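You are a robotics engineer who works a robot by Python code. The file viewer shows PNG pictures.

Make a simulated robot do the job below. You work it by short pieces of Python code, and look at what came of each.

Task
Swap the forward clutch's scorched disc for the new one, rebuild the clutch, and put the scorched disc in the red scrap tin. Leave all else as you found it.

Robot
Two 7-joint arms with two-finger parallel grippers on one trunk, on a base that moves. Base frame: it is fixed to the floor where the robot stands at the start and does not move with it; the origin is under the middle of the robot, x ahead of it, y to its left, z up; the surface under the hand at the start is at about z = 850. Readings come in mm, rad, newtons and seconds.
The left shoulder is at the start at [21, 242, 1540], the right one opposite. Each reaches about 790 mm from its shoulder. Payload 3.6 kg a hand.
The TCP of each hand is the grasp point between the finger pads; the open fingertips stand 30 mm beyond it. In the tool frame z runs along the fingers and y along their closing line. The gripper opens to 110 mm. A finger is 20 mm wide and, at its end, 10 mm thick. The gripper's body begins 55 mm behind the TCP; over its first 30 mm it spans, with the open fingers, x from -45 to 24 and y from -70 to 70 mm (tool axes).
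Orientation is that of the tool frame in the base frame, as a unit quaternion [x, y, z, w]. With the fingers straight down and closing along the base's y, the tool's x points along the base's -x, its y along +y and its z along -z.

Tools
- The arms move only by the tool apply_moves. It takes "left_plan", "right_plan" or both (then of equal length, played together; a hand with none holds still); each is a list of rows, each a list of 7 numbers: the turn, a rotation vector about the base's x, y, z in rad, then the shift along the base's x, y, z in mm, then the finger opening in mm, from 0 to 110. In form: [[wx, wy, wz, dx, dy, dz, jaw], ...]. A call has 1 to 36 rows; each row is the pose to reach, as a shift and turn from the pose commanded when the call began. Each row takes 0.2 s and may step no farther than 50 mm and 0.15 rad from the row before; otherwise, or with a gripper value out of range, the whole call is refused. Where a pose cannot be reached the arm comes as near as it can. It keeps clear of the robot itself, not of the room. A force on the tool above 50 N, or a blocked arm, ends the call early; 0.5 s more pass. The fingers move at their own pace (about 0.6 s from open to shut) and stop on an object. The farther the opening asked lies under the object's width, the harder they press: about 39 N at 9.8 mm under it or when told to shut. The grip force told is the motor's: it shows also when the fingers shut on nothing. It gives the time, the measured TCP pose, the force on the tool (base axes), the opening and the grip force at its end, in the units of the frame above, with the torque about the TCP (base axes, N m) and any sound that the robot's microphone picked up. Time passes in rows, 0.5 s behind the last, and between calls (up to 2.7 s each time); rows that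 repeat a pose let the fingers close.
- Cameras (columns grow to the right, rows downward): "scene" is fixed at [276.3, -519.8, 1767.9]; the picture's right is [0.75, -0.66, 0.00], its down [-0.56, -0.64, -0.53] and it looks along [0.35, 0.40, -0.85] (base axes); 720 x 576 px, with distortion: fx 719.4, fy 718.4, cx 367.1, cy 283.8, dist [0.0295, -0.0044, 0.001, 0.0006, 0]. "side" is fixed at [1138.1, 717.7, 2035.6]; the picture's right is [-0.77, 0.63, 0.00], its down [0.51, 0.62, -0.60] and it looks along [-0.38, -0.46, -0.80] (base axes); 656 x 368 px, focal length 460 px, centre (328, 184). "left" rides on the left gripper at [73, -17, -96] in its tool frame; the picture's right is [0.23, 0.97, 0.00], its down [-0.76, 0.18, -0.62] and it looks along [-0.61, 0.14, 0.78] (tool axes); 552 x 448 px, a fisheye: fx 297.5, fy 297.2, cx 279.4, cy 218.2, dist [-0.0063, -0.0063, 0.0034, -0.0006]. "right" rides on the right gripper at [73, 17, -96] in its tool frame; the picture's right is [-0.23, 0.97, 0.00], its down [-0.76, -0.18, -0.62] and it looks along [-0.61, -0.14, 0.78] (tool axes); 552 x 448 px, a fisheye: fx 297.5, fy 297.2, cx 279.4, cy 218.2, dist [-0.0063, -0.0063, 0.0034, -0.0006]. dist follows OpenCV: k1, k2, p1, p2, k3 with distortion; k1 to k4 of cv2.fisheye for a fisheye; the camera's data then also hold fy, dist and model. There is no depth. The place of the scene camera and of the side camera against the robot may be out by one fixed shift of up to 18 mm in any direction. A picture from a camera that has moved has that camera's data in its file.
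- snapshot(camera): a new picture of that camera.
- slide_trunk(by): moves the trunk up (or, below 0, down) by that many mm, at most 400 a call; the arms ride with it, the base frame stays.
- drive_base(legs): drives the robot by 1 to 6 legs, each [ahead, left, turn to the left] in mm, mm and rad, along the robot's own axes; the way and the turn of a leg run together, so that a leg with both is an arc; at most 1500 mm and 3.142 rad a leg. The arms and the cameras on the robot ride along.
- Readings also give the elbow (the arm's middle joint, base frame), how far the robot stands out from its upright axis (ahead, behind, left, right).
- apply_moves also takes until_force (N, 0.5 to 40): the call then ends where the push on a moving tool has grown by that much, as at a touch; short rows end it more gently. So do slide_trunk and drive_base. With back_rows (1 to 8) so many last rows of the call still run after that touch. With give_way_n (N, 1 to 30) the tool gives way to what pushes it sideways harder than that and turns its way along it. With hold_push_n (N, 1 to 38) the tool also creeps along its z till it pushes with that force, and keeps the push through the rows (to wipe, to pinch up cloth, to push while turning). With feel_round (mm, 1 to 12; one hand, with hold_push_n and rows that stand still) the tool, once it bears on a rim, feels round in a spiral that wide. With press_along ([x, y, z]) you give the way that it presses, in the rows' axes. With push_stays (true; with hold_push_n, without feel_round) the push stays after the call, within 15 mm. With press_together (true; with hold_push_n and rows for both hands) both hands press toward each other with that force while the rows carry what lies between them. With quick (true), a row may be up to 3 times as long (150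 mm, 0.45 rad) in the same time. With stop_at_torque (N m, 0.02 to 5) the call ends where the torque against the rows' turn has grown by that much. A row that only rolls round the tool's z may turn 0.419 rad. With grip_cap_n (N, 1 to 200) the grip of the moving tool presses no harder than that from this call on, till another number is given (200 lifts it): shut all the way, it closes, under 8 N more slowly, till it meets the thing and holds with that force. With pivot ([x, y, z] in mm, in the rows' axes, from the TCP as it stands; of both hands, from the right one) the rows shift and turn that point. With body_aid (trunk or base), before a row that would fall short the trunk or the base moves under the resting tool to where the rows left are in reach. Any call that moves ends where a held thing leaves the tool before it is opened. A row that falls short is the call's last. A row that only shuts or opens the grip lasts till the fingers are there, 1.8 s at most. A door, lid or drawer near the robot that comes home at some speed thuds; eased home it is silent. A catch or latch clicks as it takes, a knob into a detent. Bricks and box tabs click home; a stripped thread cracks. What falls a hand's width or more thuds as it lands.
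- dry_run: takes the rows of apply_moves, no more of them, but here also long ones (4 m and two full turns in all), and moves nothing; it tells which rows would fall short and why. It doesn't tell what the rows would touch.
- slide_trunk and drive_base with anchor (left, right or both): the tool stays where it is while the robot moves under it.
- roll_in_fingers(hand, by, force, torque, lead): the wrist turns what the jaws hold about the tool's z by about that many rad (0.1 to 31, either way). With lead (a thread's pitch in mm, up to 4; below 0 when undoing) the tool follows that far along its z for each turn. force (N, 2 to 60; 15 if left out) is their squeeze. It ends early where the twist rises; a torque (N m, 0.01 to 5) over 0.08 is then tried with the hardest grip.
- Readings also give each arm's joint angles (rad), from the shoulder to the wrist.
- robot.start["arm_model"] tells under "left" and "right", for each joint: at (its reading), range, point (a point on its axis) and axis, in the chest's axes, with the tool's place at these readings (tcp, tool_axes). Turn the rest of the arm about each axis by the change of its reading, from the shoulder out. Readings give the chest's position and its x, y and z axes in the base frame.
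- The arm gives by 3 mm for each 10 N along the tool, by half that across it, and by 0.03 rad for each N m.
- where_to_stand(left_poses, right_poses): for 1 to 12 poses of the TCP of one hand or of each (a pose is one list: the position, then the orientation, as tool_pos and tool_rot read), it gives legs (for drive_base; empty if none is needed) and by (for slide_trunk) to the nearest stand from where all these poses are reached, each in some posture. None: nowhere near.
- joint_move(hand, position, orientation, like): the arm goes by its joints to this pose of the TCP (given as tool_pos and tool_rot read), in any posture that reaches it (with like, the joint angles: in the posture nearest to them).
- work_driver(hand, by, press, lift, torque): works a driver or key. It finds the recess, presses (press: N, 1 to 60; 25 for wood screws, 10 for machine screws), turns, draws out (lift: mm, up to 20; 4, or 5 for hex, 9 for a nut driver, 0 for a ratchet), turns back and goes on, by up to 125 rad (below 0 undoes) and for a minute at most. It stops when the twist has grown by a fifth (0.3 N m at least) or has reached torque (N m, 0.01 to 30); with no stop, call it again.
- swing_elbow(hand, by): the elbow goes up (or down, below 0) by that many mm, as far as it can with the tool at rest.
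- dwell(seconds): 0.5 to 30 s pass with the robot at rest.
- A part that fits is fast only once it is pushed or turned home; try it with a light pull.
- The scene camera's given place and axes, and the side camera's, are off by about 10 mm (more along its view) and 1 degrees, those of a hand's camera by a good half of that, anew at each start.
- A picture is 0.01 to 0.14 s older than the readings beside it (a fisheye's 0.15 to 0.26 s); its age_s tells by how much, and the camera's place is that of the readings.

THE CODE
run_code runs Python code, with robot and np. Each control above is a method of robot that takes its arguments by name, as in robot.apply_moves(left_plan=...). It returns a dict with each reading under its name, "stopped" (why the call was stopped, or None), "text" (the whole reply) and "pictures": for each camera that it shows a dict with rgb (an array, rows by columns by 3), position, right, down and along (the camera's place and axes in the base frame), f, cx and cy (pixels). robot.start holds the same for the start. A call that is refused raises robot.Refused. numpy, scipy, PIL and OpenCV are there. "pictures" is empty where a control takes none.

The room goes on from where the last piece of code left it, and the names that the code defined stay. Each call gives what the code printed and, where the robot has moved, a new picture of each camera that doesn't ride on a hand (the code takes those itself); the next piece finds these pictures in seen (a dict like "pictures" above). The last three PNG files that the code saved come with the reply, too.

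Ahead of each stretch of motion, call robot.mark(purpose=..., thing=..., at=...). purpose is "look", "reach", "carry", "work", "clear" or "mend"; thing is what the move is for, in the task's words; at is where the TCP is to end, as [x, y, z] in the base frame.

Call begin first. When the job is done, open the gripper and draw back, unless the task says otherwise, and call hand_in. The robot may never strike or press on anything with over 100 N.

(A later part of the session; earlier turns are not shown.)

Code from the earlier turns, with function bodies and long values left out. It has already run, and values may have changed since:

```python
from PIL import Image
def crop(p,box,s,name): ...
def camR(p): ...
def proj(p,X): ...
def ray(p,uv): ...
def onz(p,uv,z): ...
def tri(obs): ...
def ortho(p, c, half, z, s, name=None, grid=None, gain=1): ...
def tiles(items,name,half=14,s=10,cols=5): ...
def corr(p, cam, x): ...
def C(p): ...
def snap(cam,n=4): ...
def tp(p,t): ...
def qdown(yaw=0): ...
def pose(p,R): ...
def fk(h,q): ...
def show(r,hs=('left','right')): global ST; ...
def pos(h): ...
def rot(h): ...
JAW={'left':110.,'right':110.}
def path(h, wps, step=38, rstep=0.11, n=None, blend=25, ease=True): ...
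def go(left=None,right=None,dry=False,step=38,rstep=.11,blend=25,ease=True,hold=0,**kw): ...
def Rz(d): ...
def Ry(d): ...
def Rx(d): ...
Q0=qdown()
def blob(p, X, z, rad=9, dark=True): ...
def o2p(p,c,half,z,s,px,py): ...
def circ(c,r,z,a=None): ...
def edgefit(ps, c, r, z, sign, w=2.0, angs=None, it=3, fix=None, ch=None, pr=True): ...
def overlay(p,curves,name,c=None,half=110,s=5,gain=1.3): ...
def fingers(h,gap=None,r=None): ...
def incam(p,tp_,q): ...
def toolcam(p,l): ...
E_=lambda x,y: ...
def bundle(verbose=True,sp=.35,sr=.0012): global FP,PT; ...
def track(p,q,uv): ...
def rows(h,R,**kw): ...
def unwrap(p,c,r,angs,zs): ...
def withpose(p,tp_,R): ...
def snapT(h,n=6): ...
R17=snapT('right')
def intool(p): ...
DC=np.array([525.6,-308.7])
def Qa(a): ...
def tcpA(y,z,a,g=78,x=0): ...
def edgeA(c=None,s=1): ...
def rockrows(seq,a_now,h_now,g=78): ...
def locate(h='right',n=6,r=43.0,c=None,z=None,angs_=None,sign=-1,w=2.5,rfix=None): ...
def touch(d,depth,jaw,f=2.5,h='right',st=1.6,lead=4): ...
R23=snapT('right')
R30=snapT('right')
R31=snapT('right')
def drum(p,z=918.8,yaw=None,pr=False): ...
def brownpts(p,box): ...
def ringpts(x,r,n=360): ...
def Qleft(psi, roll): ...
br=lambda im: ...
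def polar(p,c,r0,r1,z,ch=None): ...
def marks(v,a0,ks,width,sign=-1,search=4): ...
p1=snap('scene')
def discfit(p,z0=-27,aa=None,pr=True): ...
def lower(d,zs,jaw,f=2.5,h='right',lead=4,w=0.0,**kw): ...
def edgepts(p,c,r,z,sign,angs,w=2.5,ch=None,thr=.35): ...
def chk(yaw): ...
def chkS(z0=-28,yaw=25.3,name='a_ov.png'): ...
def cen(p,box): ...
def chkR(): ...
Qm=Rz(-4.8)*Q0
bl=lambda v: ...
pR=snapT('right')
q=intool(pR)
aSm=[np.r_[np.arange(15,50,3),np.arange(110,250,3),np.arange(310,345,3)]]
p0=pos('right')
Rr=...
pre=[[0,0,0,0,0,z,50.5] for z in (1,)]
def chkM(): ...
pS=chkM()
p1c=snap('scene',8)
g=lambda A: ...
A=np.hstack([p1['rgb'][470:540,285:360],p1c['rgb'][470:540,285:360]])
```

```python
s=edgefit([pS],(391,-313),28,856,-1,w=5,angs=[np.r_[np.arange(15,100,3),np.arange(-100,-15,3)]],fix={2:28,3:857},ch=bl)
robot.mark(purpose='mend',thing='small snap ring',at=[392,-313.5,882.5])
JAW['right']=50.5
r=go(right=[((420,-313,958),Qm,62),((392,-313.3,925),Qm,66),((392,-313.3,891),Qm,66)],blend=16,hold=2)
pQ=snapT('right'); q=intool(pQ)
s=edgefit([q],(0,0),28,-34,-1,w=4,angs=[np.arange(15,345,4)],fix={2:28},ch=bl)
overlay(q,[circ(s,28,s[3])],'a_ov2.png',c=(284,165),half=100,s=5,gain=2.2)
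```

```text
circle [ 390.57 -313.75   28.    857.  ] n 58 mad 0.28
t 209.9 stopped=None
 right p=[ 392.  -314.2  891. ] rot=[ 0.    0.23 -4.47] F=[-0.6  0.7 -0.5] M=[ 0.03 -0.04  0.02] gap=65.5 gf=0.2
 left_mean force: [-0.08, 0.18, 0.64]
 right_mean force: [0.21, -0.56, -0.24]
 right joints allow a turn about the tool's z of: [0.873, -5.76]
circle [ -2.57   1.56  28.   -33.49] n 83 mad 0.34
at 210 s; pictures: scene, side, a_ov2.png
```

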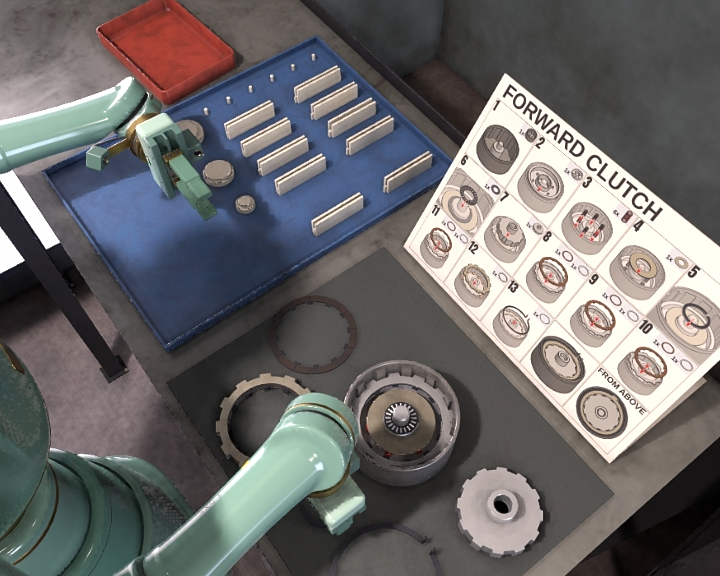

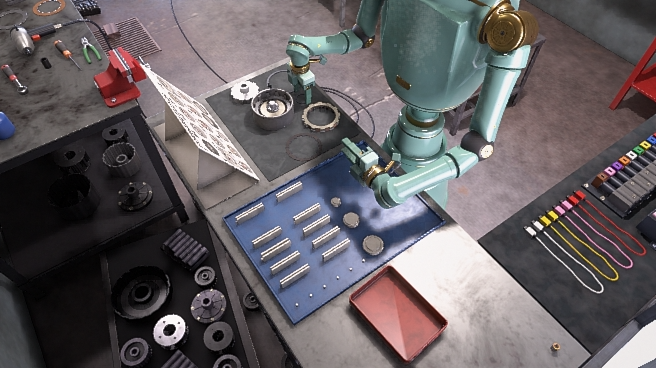

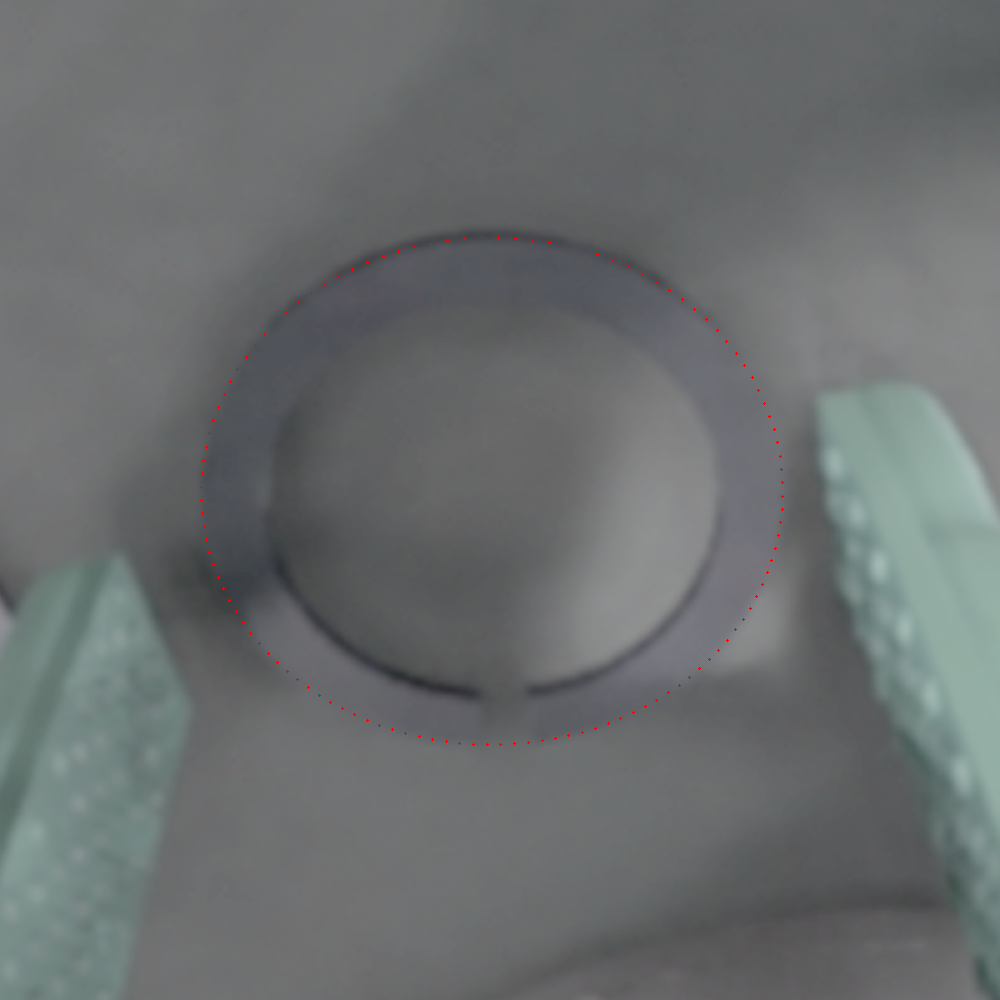

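```python
r=lower((-1.1,0.7),[1.5,3,4.5,6,7.5,9,10.5,12,13.5],66,f=5,lead=3)
r=rows('right',[[0,0,0,0,0,0,58],[0,0,0,0,0,0,44]])
pR=snapT('right'); q=intool(pR)
s2=edgefit([q],(-1,0),28,-27,-1,w=3,angs=aSm,fix={2:28},ch=bl)
robot.mark(purpose='carry',thing='small snap ring',at=[525,-308.8,921.2])
r=rows('right',[[0,0,0,0,0,z,44] for z in (1,2.5,5,9,13,13)])
pR2=snapT('right'); q=intool(pR2)
s2=edgefit([q],(-1,0),28,-27,-1,w=3,angs=aSm,fix={2:28},ch=bl)
A=np.hstack([pR['rgb'][80:260,170:400],pR2['rgb'][80:260,170:400]])
Image.fromarray((255*(A/255.)**(1/1.6)).astype(np.uint8)).resize((1380,540),Image.LANCZOS).save('a_ov.png')
```

```text
t 212.0 stopped=stopped in row 8 (right hand): the force on the tool changed by as much as was asked; the commanded pose now lies on the row's line, as far along as the tool got
 right p=[ 393.1 -313.   882.6] rot=[ 0.    0.23 -4.47] F=[-0.5  0.2  0.5] M=[ 0.   -0.01 -0.02] gap=65.5 gf=0.1
 right joints allow a turn about the tool's z of: [0.698, -5.76]
 stopped in row 8 (right hand): the force on the tool changed by as much as was asked; the commanded pose now lies on the row's line, as far along as the tool got
t 212.7 stopped=None
 right p=[ 391.4 -312.8  883.8] rot=[ 0.    0.11 -4.47] F=[0.4 0.7 1.8] M=[ 0.07 -0.04 -0.03] gap=54.7 gf=39.2
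 left_mean force: [-0.02, 0.1, 0.14]
 right_mean force: [0.44, -0.25, 1.17]
 right joints allow a turn about the tool's z of: [0.698, -5.76]
circle [ -2.3    0.39  28.   -25.01] n 71 mad 0.34
t 214.0 stopped=None
 right p=[ 392.2 -313.8  896.2] rot=[ 0.    0.11 -4.47] F=[-1.   1.  -0.4] M=[-0.01 -0.02 -0.01] gap=54.7 gf=39.3
 right joints allow a turn about the tool's z of: [0.873, -5.76]
circle [ -2.41   0.63  28.   -24.45] n 71 mad 0.30
at 214 s; pictures: scene, side, a_ov.png
```

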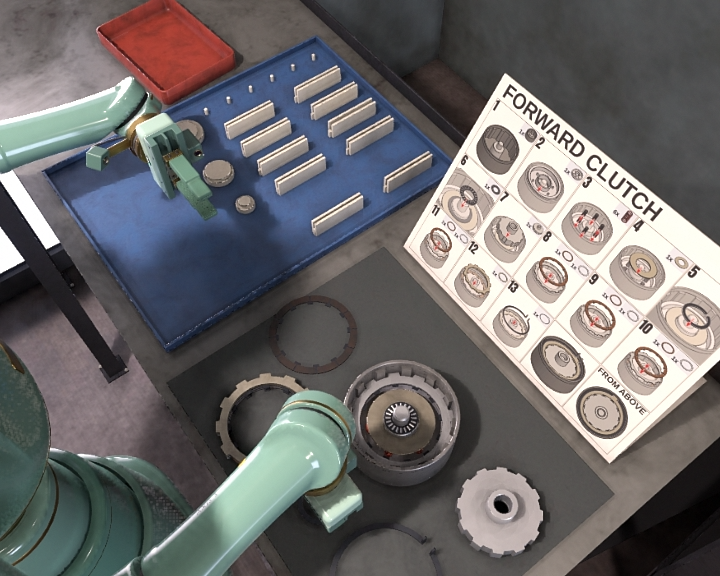

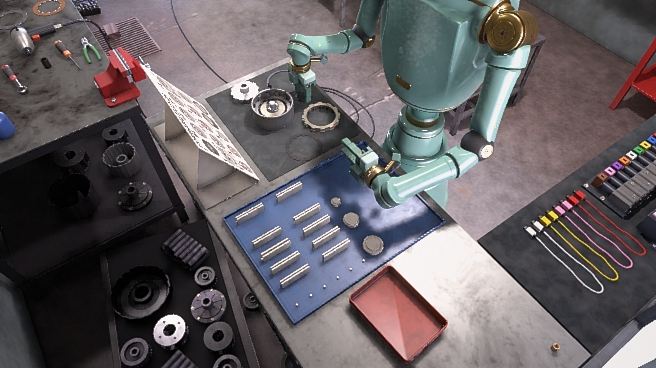

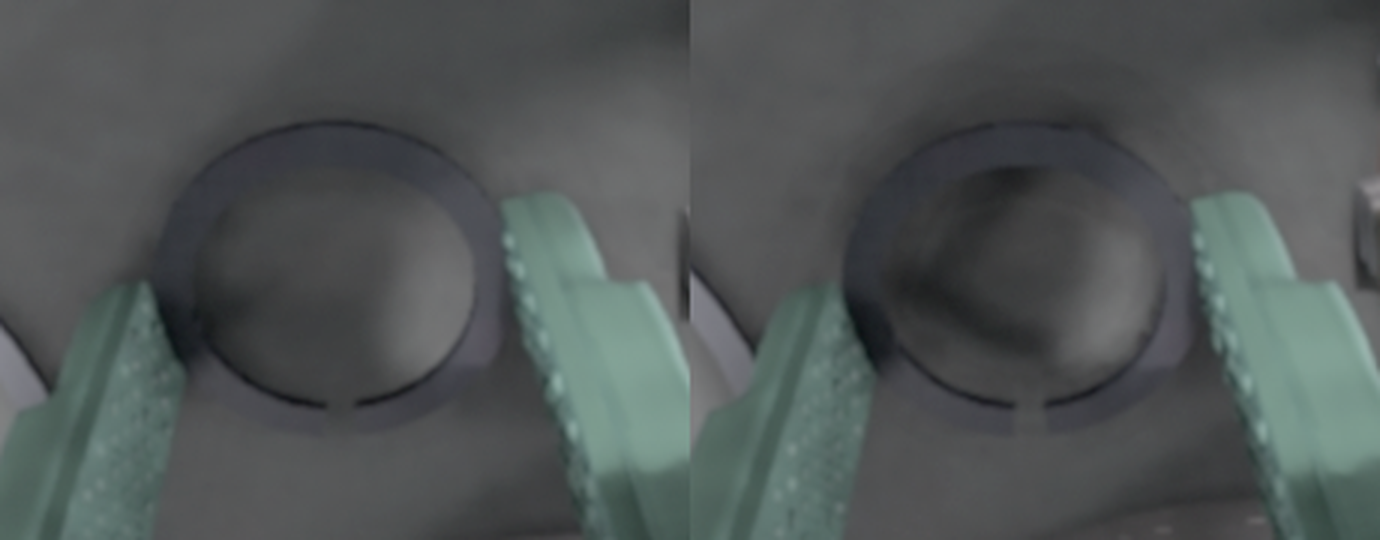

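```python
p0=pos('right')
r=go(right=[((p0[0]+2,p0[1],930),None,None),((418,-312,959),None,None),((528,-309.2,961),None,None),((528,-309.2,934),None,None)],step=19,blend=14,hold=2)
def chkM():
    p=snapT('right'); q=intool(p)
    s=edgefit([q],(-2,0.2),28,-27.5,-1,w=2.5,angs=[np.r_[np.arange(25,50,3),np.arange(110,250,3),np.arange(310,340,3)]],fix={2:28},ch=lambda v:-v.mean(2))
    s=edgefit([q],(-2,0.2),28,-27.5,-1,w=2.5,angs=[np.r_[np.arange(25,50,3),np.arange(110,250,3),np.arange(310,340,3)]],fix={3:-27.6},ch=lambda v:-v.mean(2))
    t=edgefit([p],DC,43,892.5,-1,w=2.5,angs=[np.r_[np.arange(115,250,2),np.arange(-35,35,2)]-5],fix={2:43},ch=br)
    a=edgefit([p],DC,73,918.3,-1,w=3,angs=[np.arange(110,250,2)-5],fix={2:73})
    b=drum(p,pr=True)
    print('held',pos('right')+Rz(-4.8).apply([s[0],s[1],s[3]]))
    overlay(p,[],'a_ov2.png',c=(284,170),half=100,s=5,gain=1.3)
    return p
pS=chkM()
```

```text
t 217.3 stopped=None
 right p=[ 526.5 -308.1  932.3] rot=[ 0.    0.23 -4.59] F=[-0.5 -0.3  0.1] M=[0.02 0.03 0.03] gap=54.7 gf=39.4
 left_mean force: [0.3, -0.07, 0.24]
 right_mean force: [0.15, -0.14, -0.39]
 right joints allow a turn about the tool's z of: [1.222, -5.585]
circle [ -2.19   0.57  28.   -25.14] n 66 mad 0.20
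circle [ -0.74   0.21  28.6  -27.6 ] n 66 mad 0.19
circle [ 526.7  -310.06   43.    890.12] n 103 mad 0.20
circle [ 527.73 -309.69   73.    917.  ] n 70 mad 0.11
circle [ 526.04 -310.15   67.8   917.52] n 70 mad 0.08
held [ 525.78 -307.83  904.7 ]
at 217 s; pictures: scene, side, a_ov2.png
```

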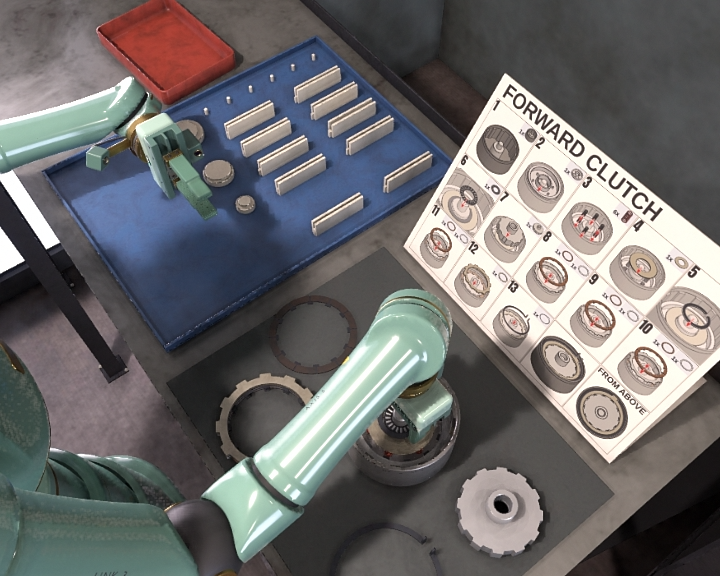

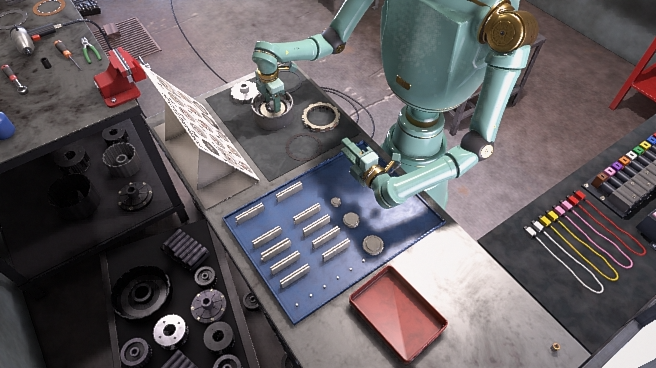

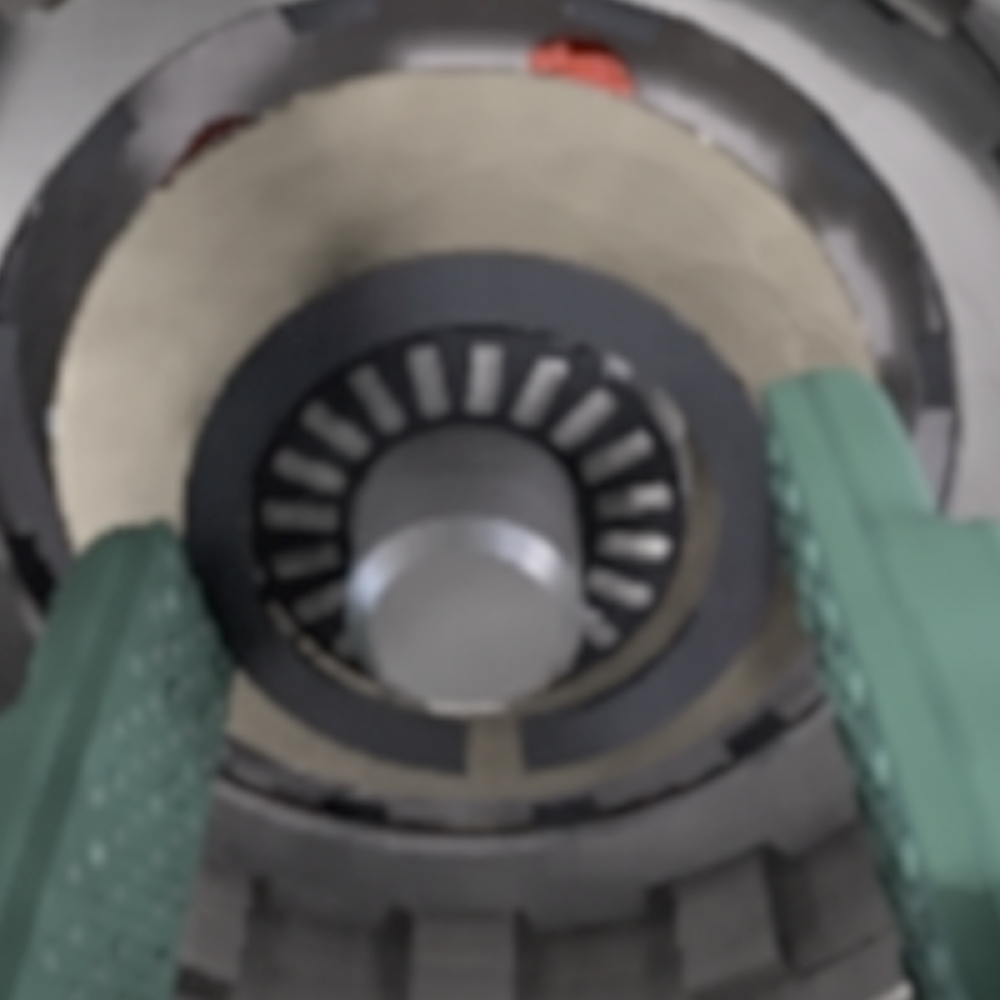

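```python
def relM(p):
    q=intool(p); yw=np.degrees((p['tR']*Q0.inv()).as_rotvec()[2])
    s=edgefit([q],(-1,0.2),28.6,-27.6,-1,w=2.5,angs=[np.r_[np.arange(110,250,3)]],fix={3:-27.6,2:28.6},ch=lambda v:-v.mean(2),pr=False)
    t=edgefit([p],DC,43,892.5,-1,w=2.5,angs=[np.r_[np.arange(115,250,2),np.arange(-35,35,2)]-5],fix={2:43},ch=br,pr=False)
    a=edgefit([p],DC,73,918.3,-1,w=3,angs=[np.arange(110,250,2)-5],fix={2:73},pr=False)
    b=drum(p)
    h=p['tp']+p['tR'].apply(Q0.inv().apply([s[0],s[1],s[3]]))
    print('ring in tool',s[:2],'ret-h',(t[[0,1,3]]-h),'rimout-h',(a[[0,1,3]]-h),'rimin-h',(b-h))
for p in (R23,R30,pS): relM(p)
```

```text
ring in tool [-1.08  0.19] ret-h [-0.67 -0.48 -1.42] rimout-h [ 1.33 -0.17 24.79] rimin-h [-0.39 -0.23 25.97]
ring in tool [-0.61  0.3 ] ret-h [ 0.02  0.23 -1.82] rimout-h [ 1.51  0.31 24.78] rimin-h [-0.14 -0.09 25.61]
ring in tool [-0.79  0.41] ret-h [  1.06  -2.44 -14.59] rimout-h [ 2.09 -2.06 12.3 ] rimin-h [ 0.4  -2.53 12.82]
at 217 s; pictures: none, as the robot has not moved
```

```python
r=lower((0.7,-1.85),[.5,1,2,3.5,5,6.5,8,9.5,11,12.5,14,15.5,17],44,f=3,lead=1)
pS=snapT('right'); relM(pS); overlay(pS,[],'a_ov2.png',c=(284,170),half=100,s=5,gain=1.3)
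```

```text
t 219.3 stopped=stopped in row 7 (right hand): the force on the tool changed by as much as was asked; the commanded pose now lies on the row's line, as far along as the tool got
 right p=[ 527.7 -310.8  929. ] rot=[ 0.    0.23 -4.59] F=[ 0.7 -0.6 -0.3] M=[-0.02 -0.02 -0.01] gap=54.7 gf=38.5
 right joints allow a turn about the tool's z of: [1.047, -5.585]
 stopped in row 7 (right hand): the force on the tool changed by as much as was asked; the commanded pose now lies on the row's line, as far along as the tool got
ring in tool [-0.82  0.27] ret-h [-0.87  0.13 -9.4 ] rimout-h [ 0.13  0.44 17.47] rimin-h [-1.54 -0.03 18.05]
at 219 s; pictures: scene, side, a_ov2.png
```

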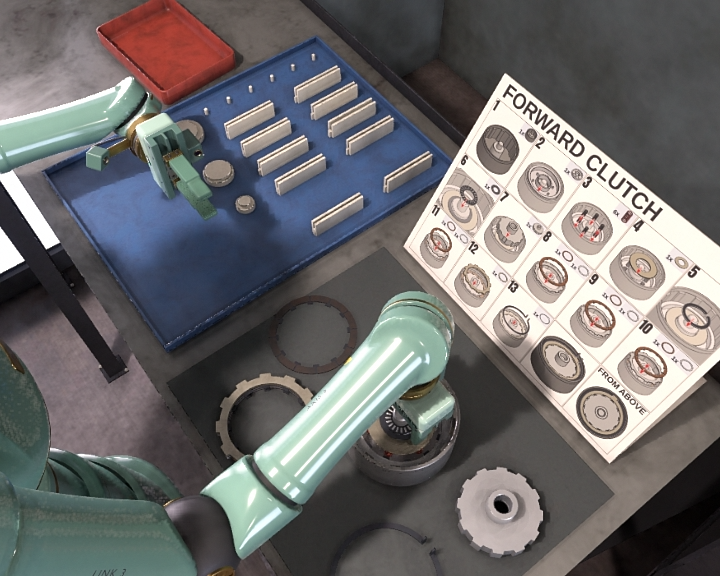

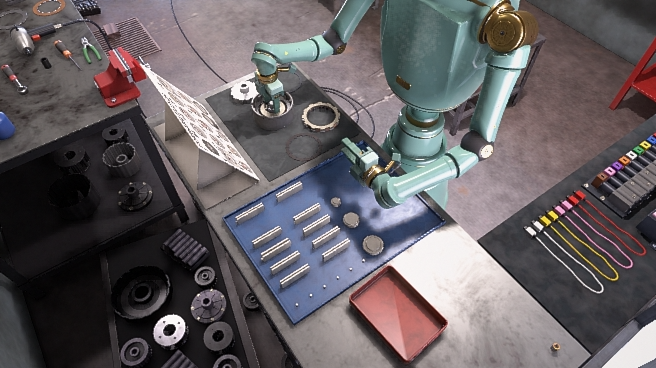

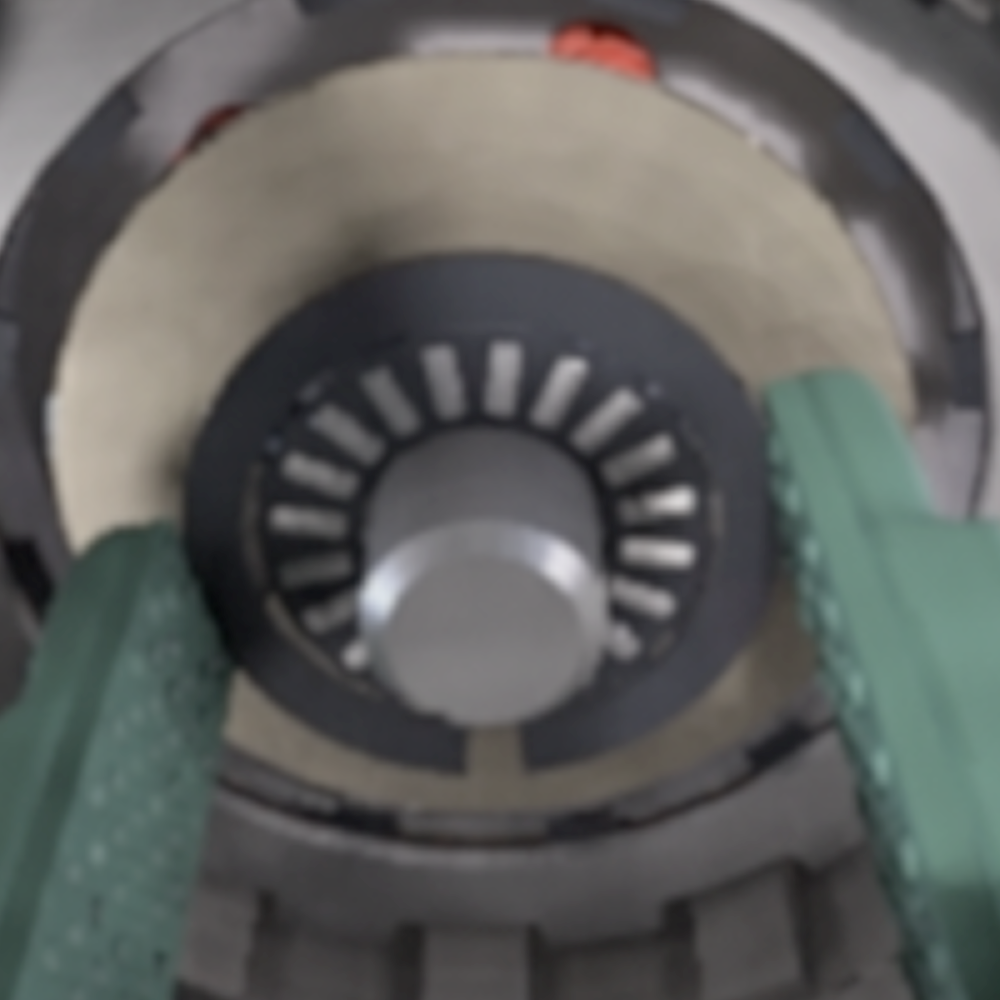

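```python
d=(-.85,.1)
R=[[0,0,0,d[0],d[1],0.0,44],[0,0,0,d[0],d[1],-.5,44]]+[[0,0,0,d[0],d[1],-z,44] for z in [1.5,3,4.5,6,7.5,9,10.5,12]]
r=rows('right',R,until_force=4)
pS=snapT('right'); relM(pS); overlay(pS,[],'a_ov2.png',c=(284,170),half=100,s=5,gain=1.3)
```

```text
t 221.7 stopped=stopped in row 10 (right hand): the force on the tool changed by as much as was asked; the commanded pose now lies on the row's line, as far along as the tool got
 right p=[ 527.3 -309.3  921. ] rot=[ 0.    0.11 -4.47] F=[0.3 0.2 1. ] M=[ 0.   -0.02 -0.03] gap=54.7 gf=39.3
 right joints allow a turn about the tool's z of: [1.047, -5.585]
 stopped in row 10 (right hand): the force on the tool changed by as much as was asked; the commanded pose now lies on the row's line, as far along as the tool got
ring in tool [-0.81  0.34] ret-h [ 0.08 -0.42 -1.73] rimout-h [ 1.05 -0.12 24.8 ] rimin-h [-0.6  -0.38 25.89]
at 222 s; pictures: scene, side, a_ov2.png
```

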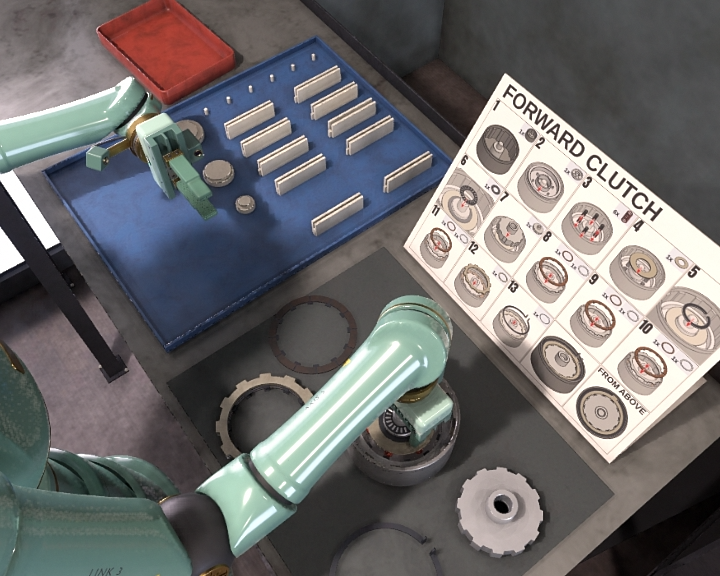

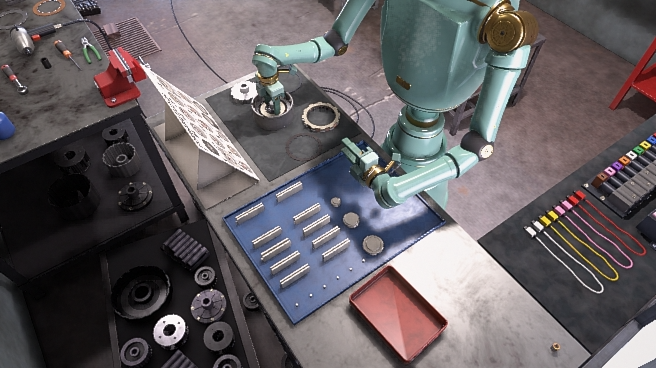

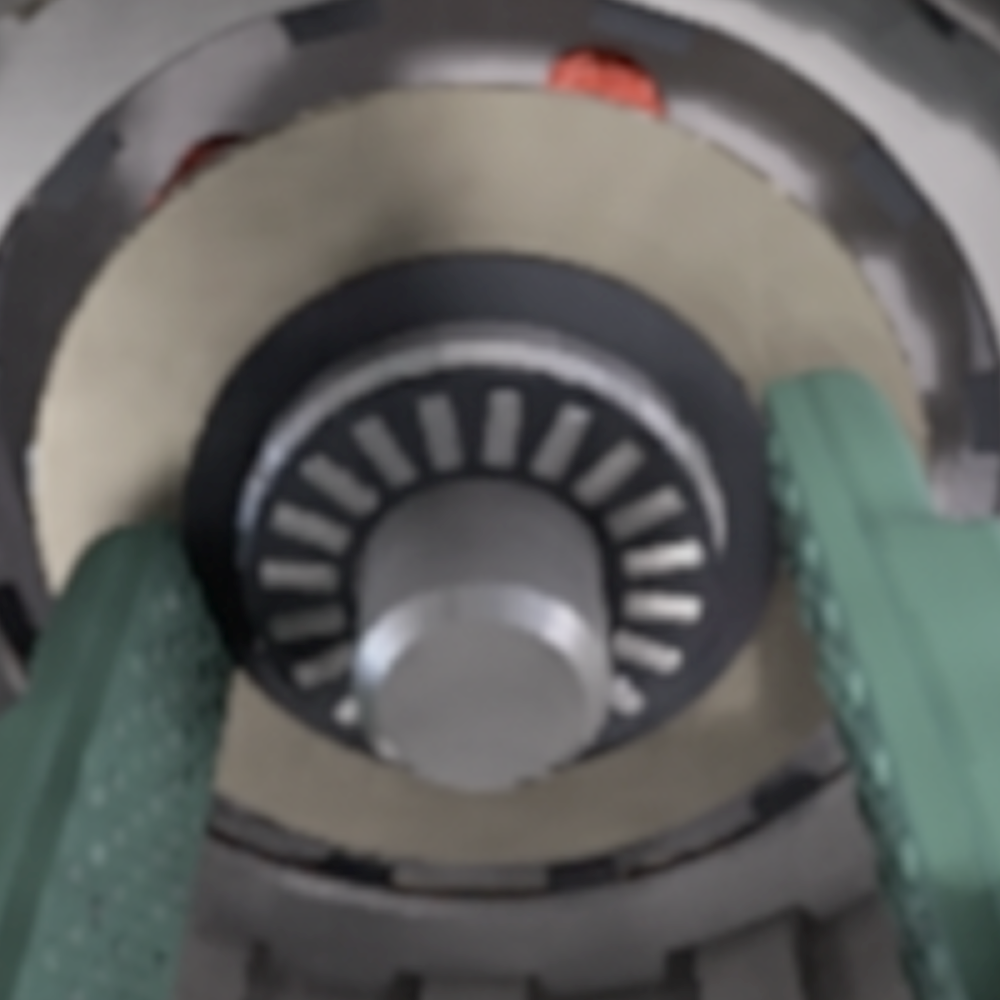

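```python
robot.mark(purpose='work',thing='small snap ring',at=[527,-309.3,920.5])
r=rows('right',[[0,0,0,0,0,-z,44] for z in np.arange(2,17,2)],until_force=28)
print(r['text'][-400:])
pS=snapT('right'); relM(pS); overlay(pS,[],'a_ov2.png',c=(284,170),half=100,s=5,gain=1.3)
```

```text
t 223.8 stopped=stopped in row 8 (right hand): the force on the tool changed by as much as was asked; the commanded pose now lies on the row's line, as far along as the tool got
 right p=[ 526.9 -309.2  921.4] rot=[ 0.    0.11 -4.59] F=[-6.   0.3  4.4] M=[-0.08  0.07 -0.04] gap=54.7 gf=38.9
 right joints allow a turn about the tool's z of: [1.047, -5.585]
 heard: snap
 stopped in row 8 (right hand): the force on the tool changed by as much as was asked; the commanded pose now lies on the row's line, as far along as the tool got
[-430.0, 333.0]
robot x, y, heading: [69.8, -0.0, -0.001]
stands out: [518.0, 302.0, 397.0, 366.0]
chest position: [89.8, -0.0, 1316.4]
chest axes: [[0.9984, -0.0013, -0.0563], [0.0013, 1.0, -0.0003], [0.0563, 0.0002, 0.9984]]
heard: snap
stopped in row 8 (right hand): the force on the tool changed by as much as was asked; the commanded pose now lies on the row's line, as far along as the tool got
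ring in tool [-0.78  0.3 ] ret-h [ 0.42 -0.58 -2.15] rimout-h [ 1.49 -0.22 24.53] rimin-h [-0.16 -0.87 24.97]
at 224 s; pictures: scene, side, a_ov2.png
```

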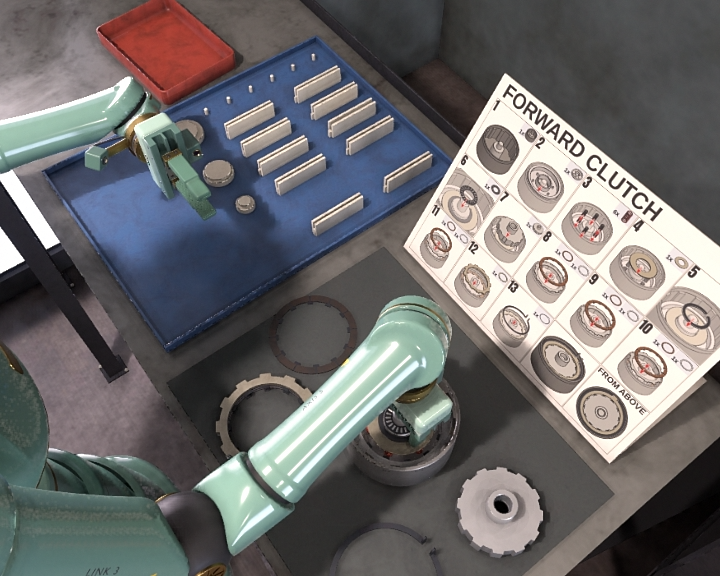

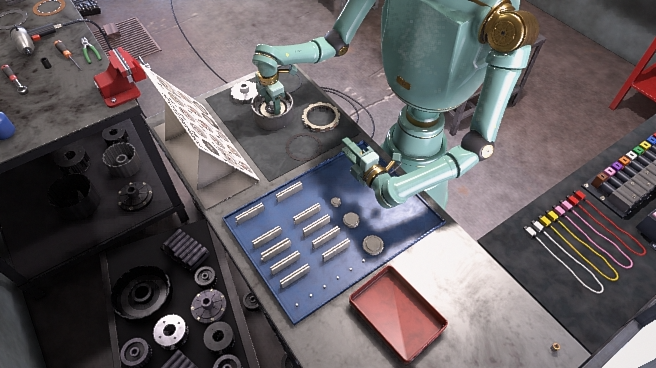

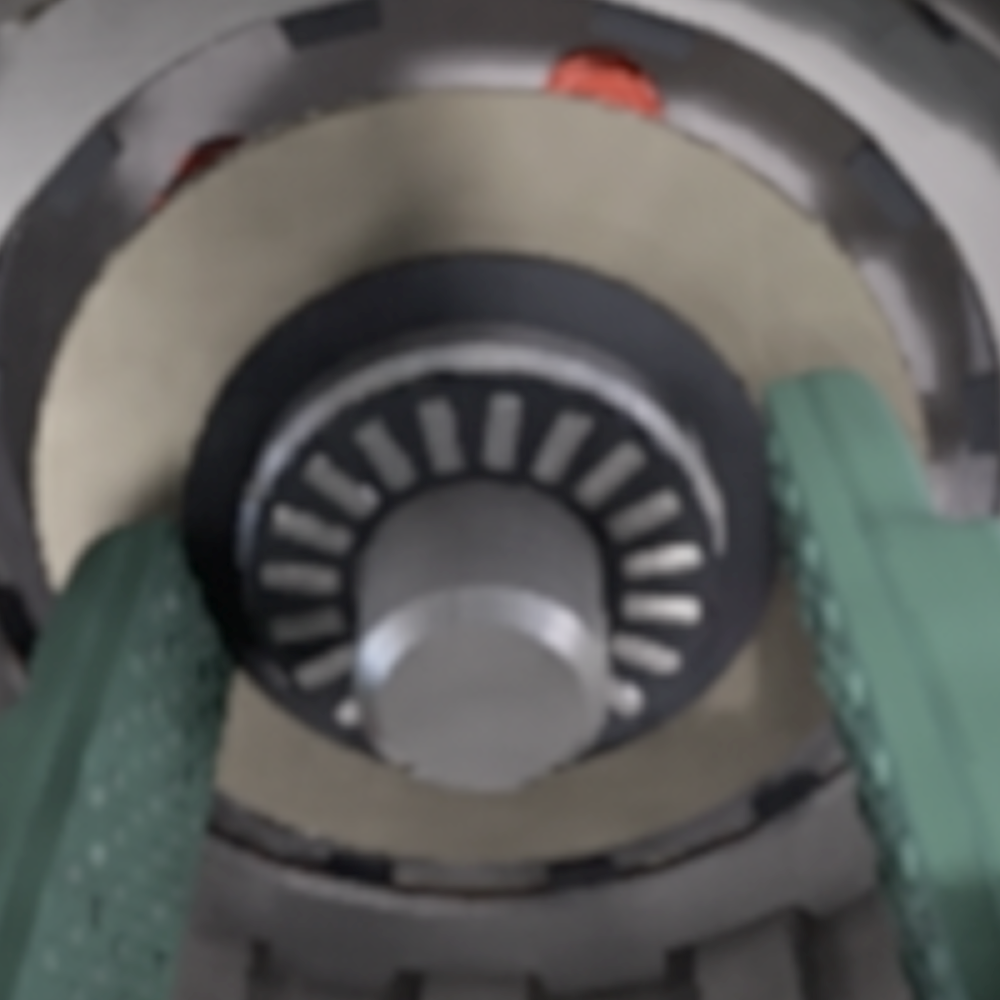

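```python
r=rows('right',[[0,0,0,-.6,0,2,44],[0,0,0,-1,0,3.8,44],[0,0,0,-1,0,3.8,44]])
pS=snapT('right'); relM(pS)
```

```text
t 224.7 stopped=None
 right p=[ 526.8 -309.2  921.5] rot=[ 0.    0.   -4.59] F=[ 3.8  1.4 -6.3] M=[-0.04 -0.02 -0.04] gap=54.7 gf=38.7
 right joints allow a turn about the tool's z of: [1.047, -5.585]
ring in tool [-0.8  0.3] ret-h [ 0.47 -0.58 -2.2 ] rimout-h [ 1.56 -0.2  24.42] rimin-h [-0.17 -0.72 25.08]
at 225 s; pictures: scene, side
```

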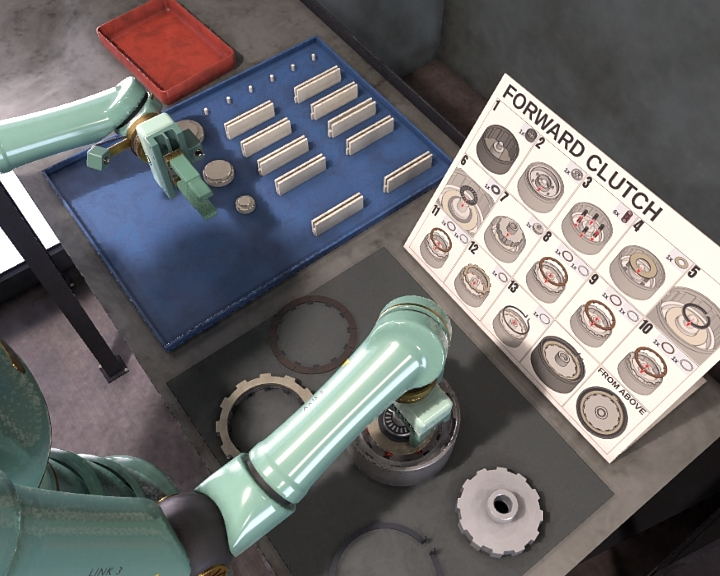

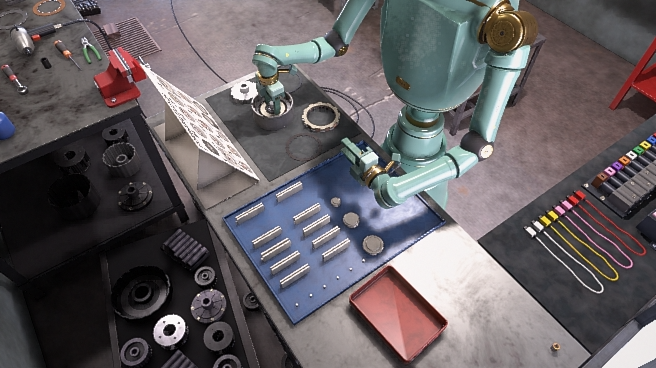

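```python
robot.mark(purpose='clear',thing='small snap ring',at=[526,-309,962])
r=rows('right',[[0,0,0,0.5,0,-2,44],[0,0,0,0.5,0,-2,62],[0,0,0,0.5,0,2,64]])
robot.mark(purpose='reach',thing='stack of plates',at=[404.5,-189.2,883.5])
Qk=Rz(-5.2)*Q0
p0=pos('right')
r=go(right=[((p0[0],p0[1],964),None,66),((430,-214,963),Qk,66),((404.5,-189.2,935),Qk,66),((404.5,-189.2,904),Qk,66)],blend=14,hold=2)
pT=snapT('right'); q=intool(pT)
aK=[np.r_[np.arange(110,250,2),np.arange(-40,40,2)]]
s=edgefit([q],(0,0),52,-33,+1,w=3.5,angs=aK,fix={2:52})
for n in ('R15','R16','R17'):
    p=globals()[n]; print(n,p['tp']); edgefit([intool(p)],(0,0),52,-13.3,+1,w=2.5,angs=aK,fix={2:52})
overlay(q,[circ(s,52,s[3])],'a_ov2.png',c=(284,150),half=145,s=4,gain=1.6)
```

```text
t 225.9 stopped=None
 right p=[ 525.9 -308.   926.3] rot=[ 0.    0.   -4.59] F=[ 0.5  1.2 -0.8] M=[-0.02 -0.01  0.03] gap=64.4 gf=0.0
 right joints allow a turn about the tool's z of: [1.047, -5.585]
t 228.4 stopped=None
 right p=[ 404.8 -190.3  903.6] rot=[ 0.11  0.11 -5.16] F=[-0.8 -0.6  0.7] M=[ 0.02 -0.03 -0.01] gap=66.5 gf=0.1
 left_mean force: [-0.34, 0.04, 0.13]
 right_mean force: [0.33, -0.18, -0.16]
 right joints allow a turn about the tool's z of: [0.698, -6.109]
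circle [ -0.06   0.96  52.   -33.35] n 110 mad 0.10
R15 [ 526.  -309.   922.4]
circle [ -0.24   0.07  52.   -13.37] n 95 mad 0.10
R16 [ 525.5 -308.4  960.5]
circle [ -0.24   0.11  52.   -13.  ] n 110 mad 0.10
R17 [ 404.5 -189.2  884. ]
circle [ -0.14   0.09  52.   -13.04] n 110 mad 0.10
at 228 s; pictures: scene, side, a_ov2.png
```

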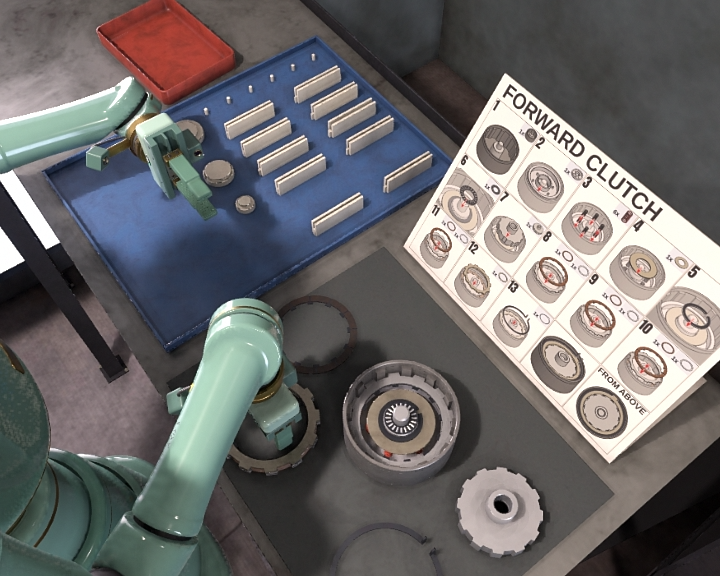

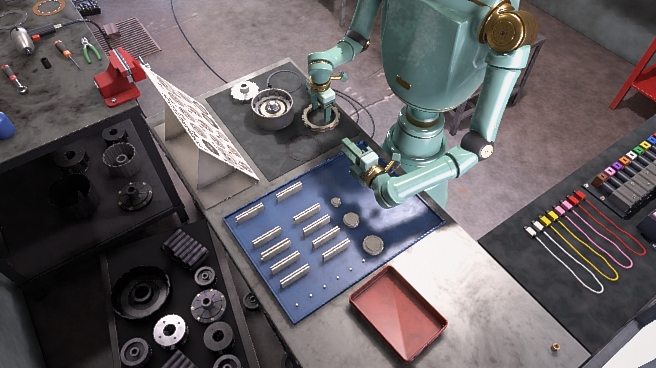

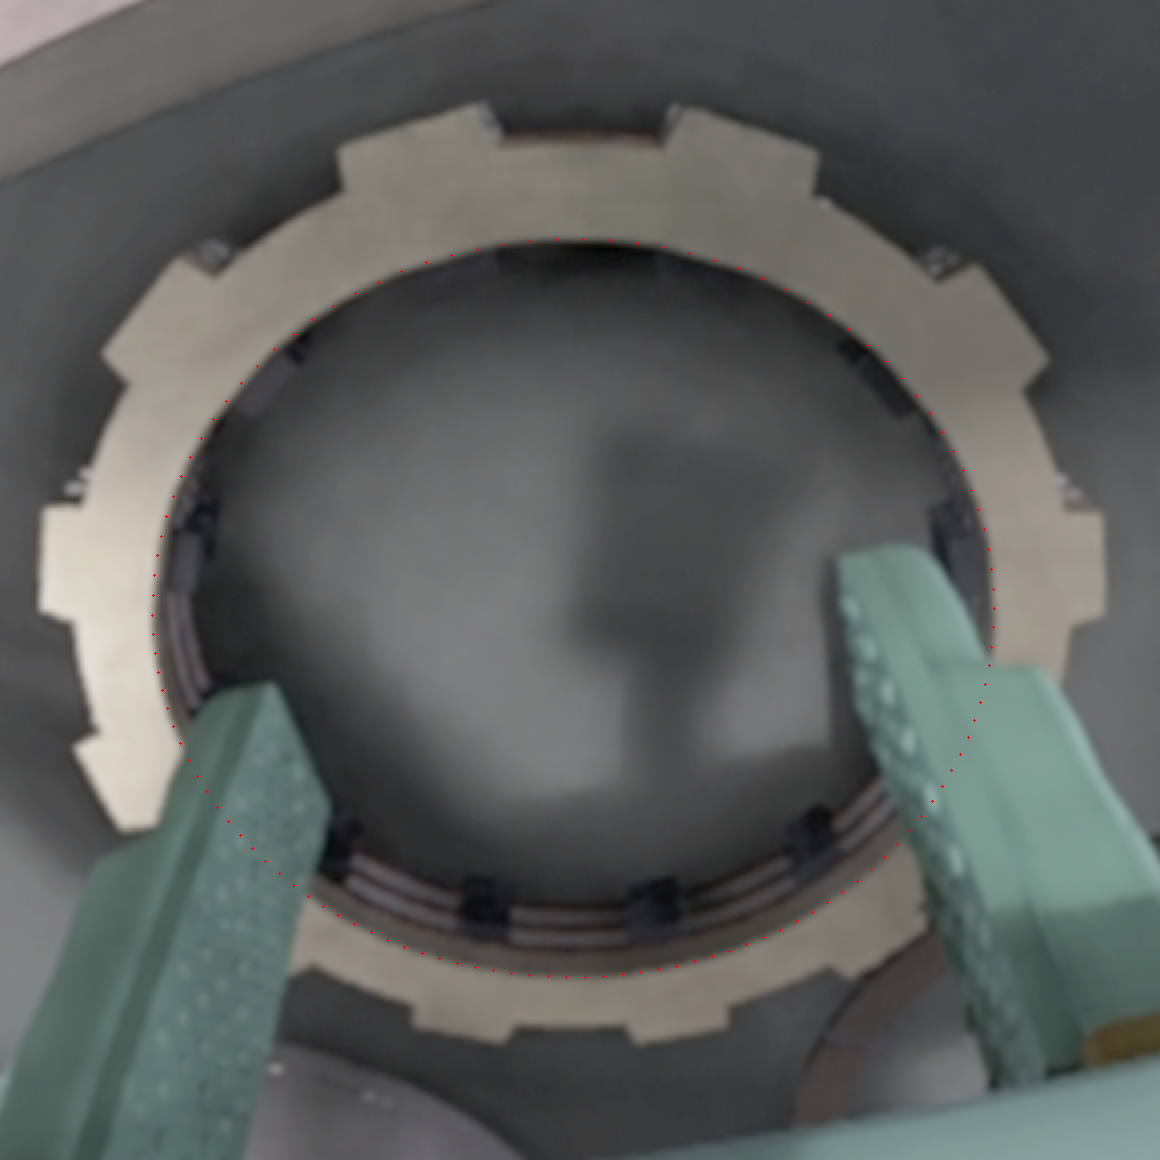

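```python
r=lower((0.1,0.5),[3,8,13,17,19,20.5,22,23.5,25],66,f=3,lead=6)
r=rows('right',[[0,0,0,0,0,0,73],[0,0,0,0,0,0,84]])
pU=snapT('right'); q=intool(pU)
s=edgefit([q],(0,0),52,-13,+1,w=3.5,angs=aK,fix={2:52})
A=np.hstack([R17['rgb'][0:330,100:460],pU['rgb'][0:330,100:460]])
Image.fromarray((255*(A/255.)**(1/1.6)).astype(np.uint8)).resize((1800,825),Image.LANCZOS).save('a_ov.png')
```

```text
t 230.5 stopped=stopped in row 8 (right hand): the force on the tool changed by as much as was asked; the commanded pose now lies on the row's line, as far along as the tool got
 right p=[ 404.7 -190.5  882.8] rot=[ 0.11  0.11 -5.16] F=[-0.2  0.6  1.6] M=[-0.07  0.03  0.01] gap=66.4 gf=0.1
 right joints allow a turn about the tool's z of: [0.524, -6.109]
 stopped in row 8 (right hand): the force on the tool changed by as much as was asked; the commanded pose now lies on the row's line, as far along as the tool got
t 235.8 stopped=None
 right p=[ 404.9 -190.2  883.2] rot=[ 0.23  0.11 -5.16] F=[-1.1  0.8  2.3] M=[ 0.08 -0.01  0.01] gap=77.6 gf=0.1
 left_mean force: [0.08, 0.02, -0.12]
 right_mean force: [-0.87, 0.6, 2.19]
 right joints allow a turn about the tool's z of: [0.524, -6.109]
circle [ -0.37   0.62  52.   -12.68] n 110 mad 0.10
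at 236 s; pictures: scene, side, a_ov.png
```

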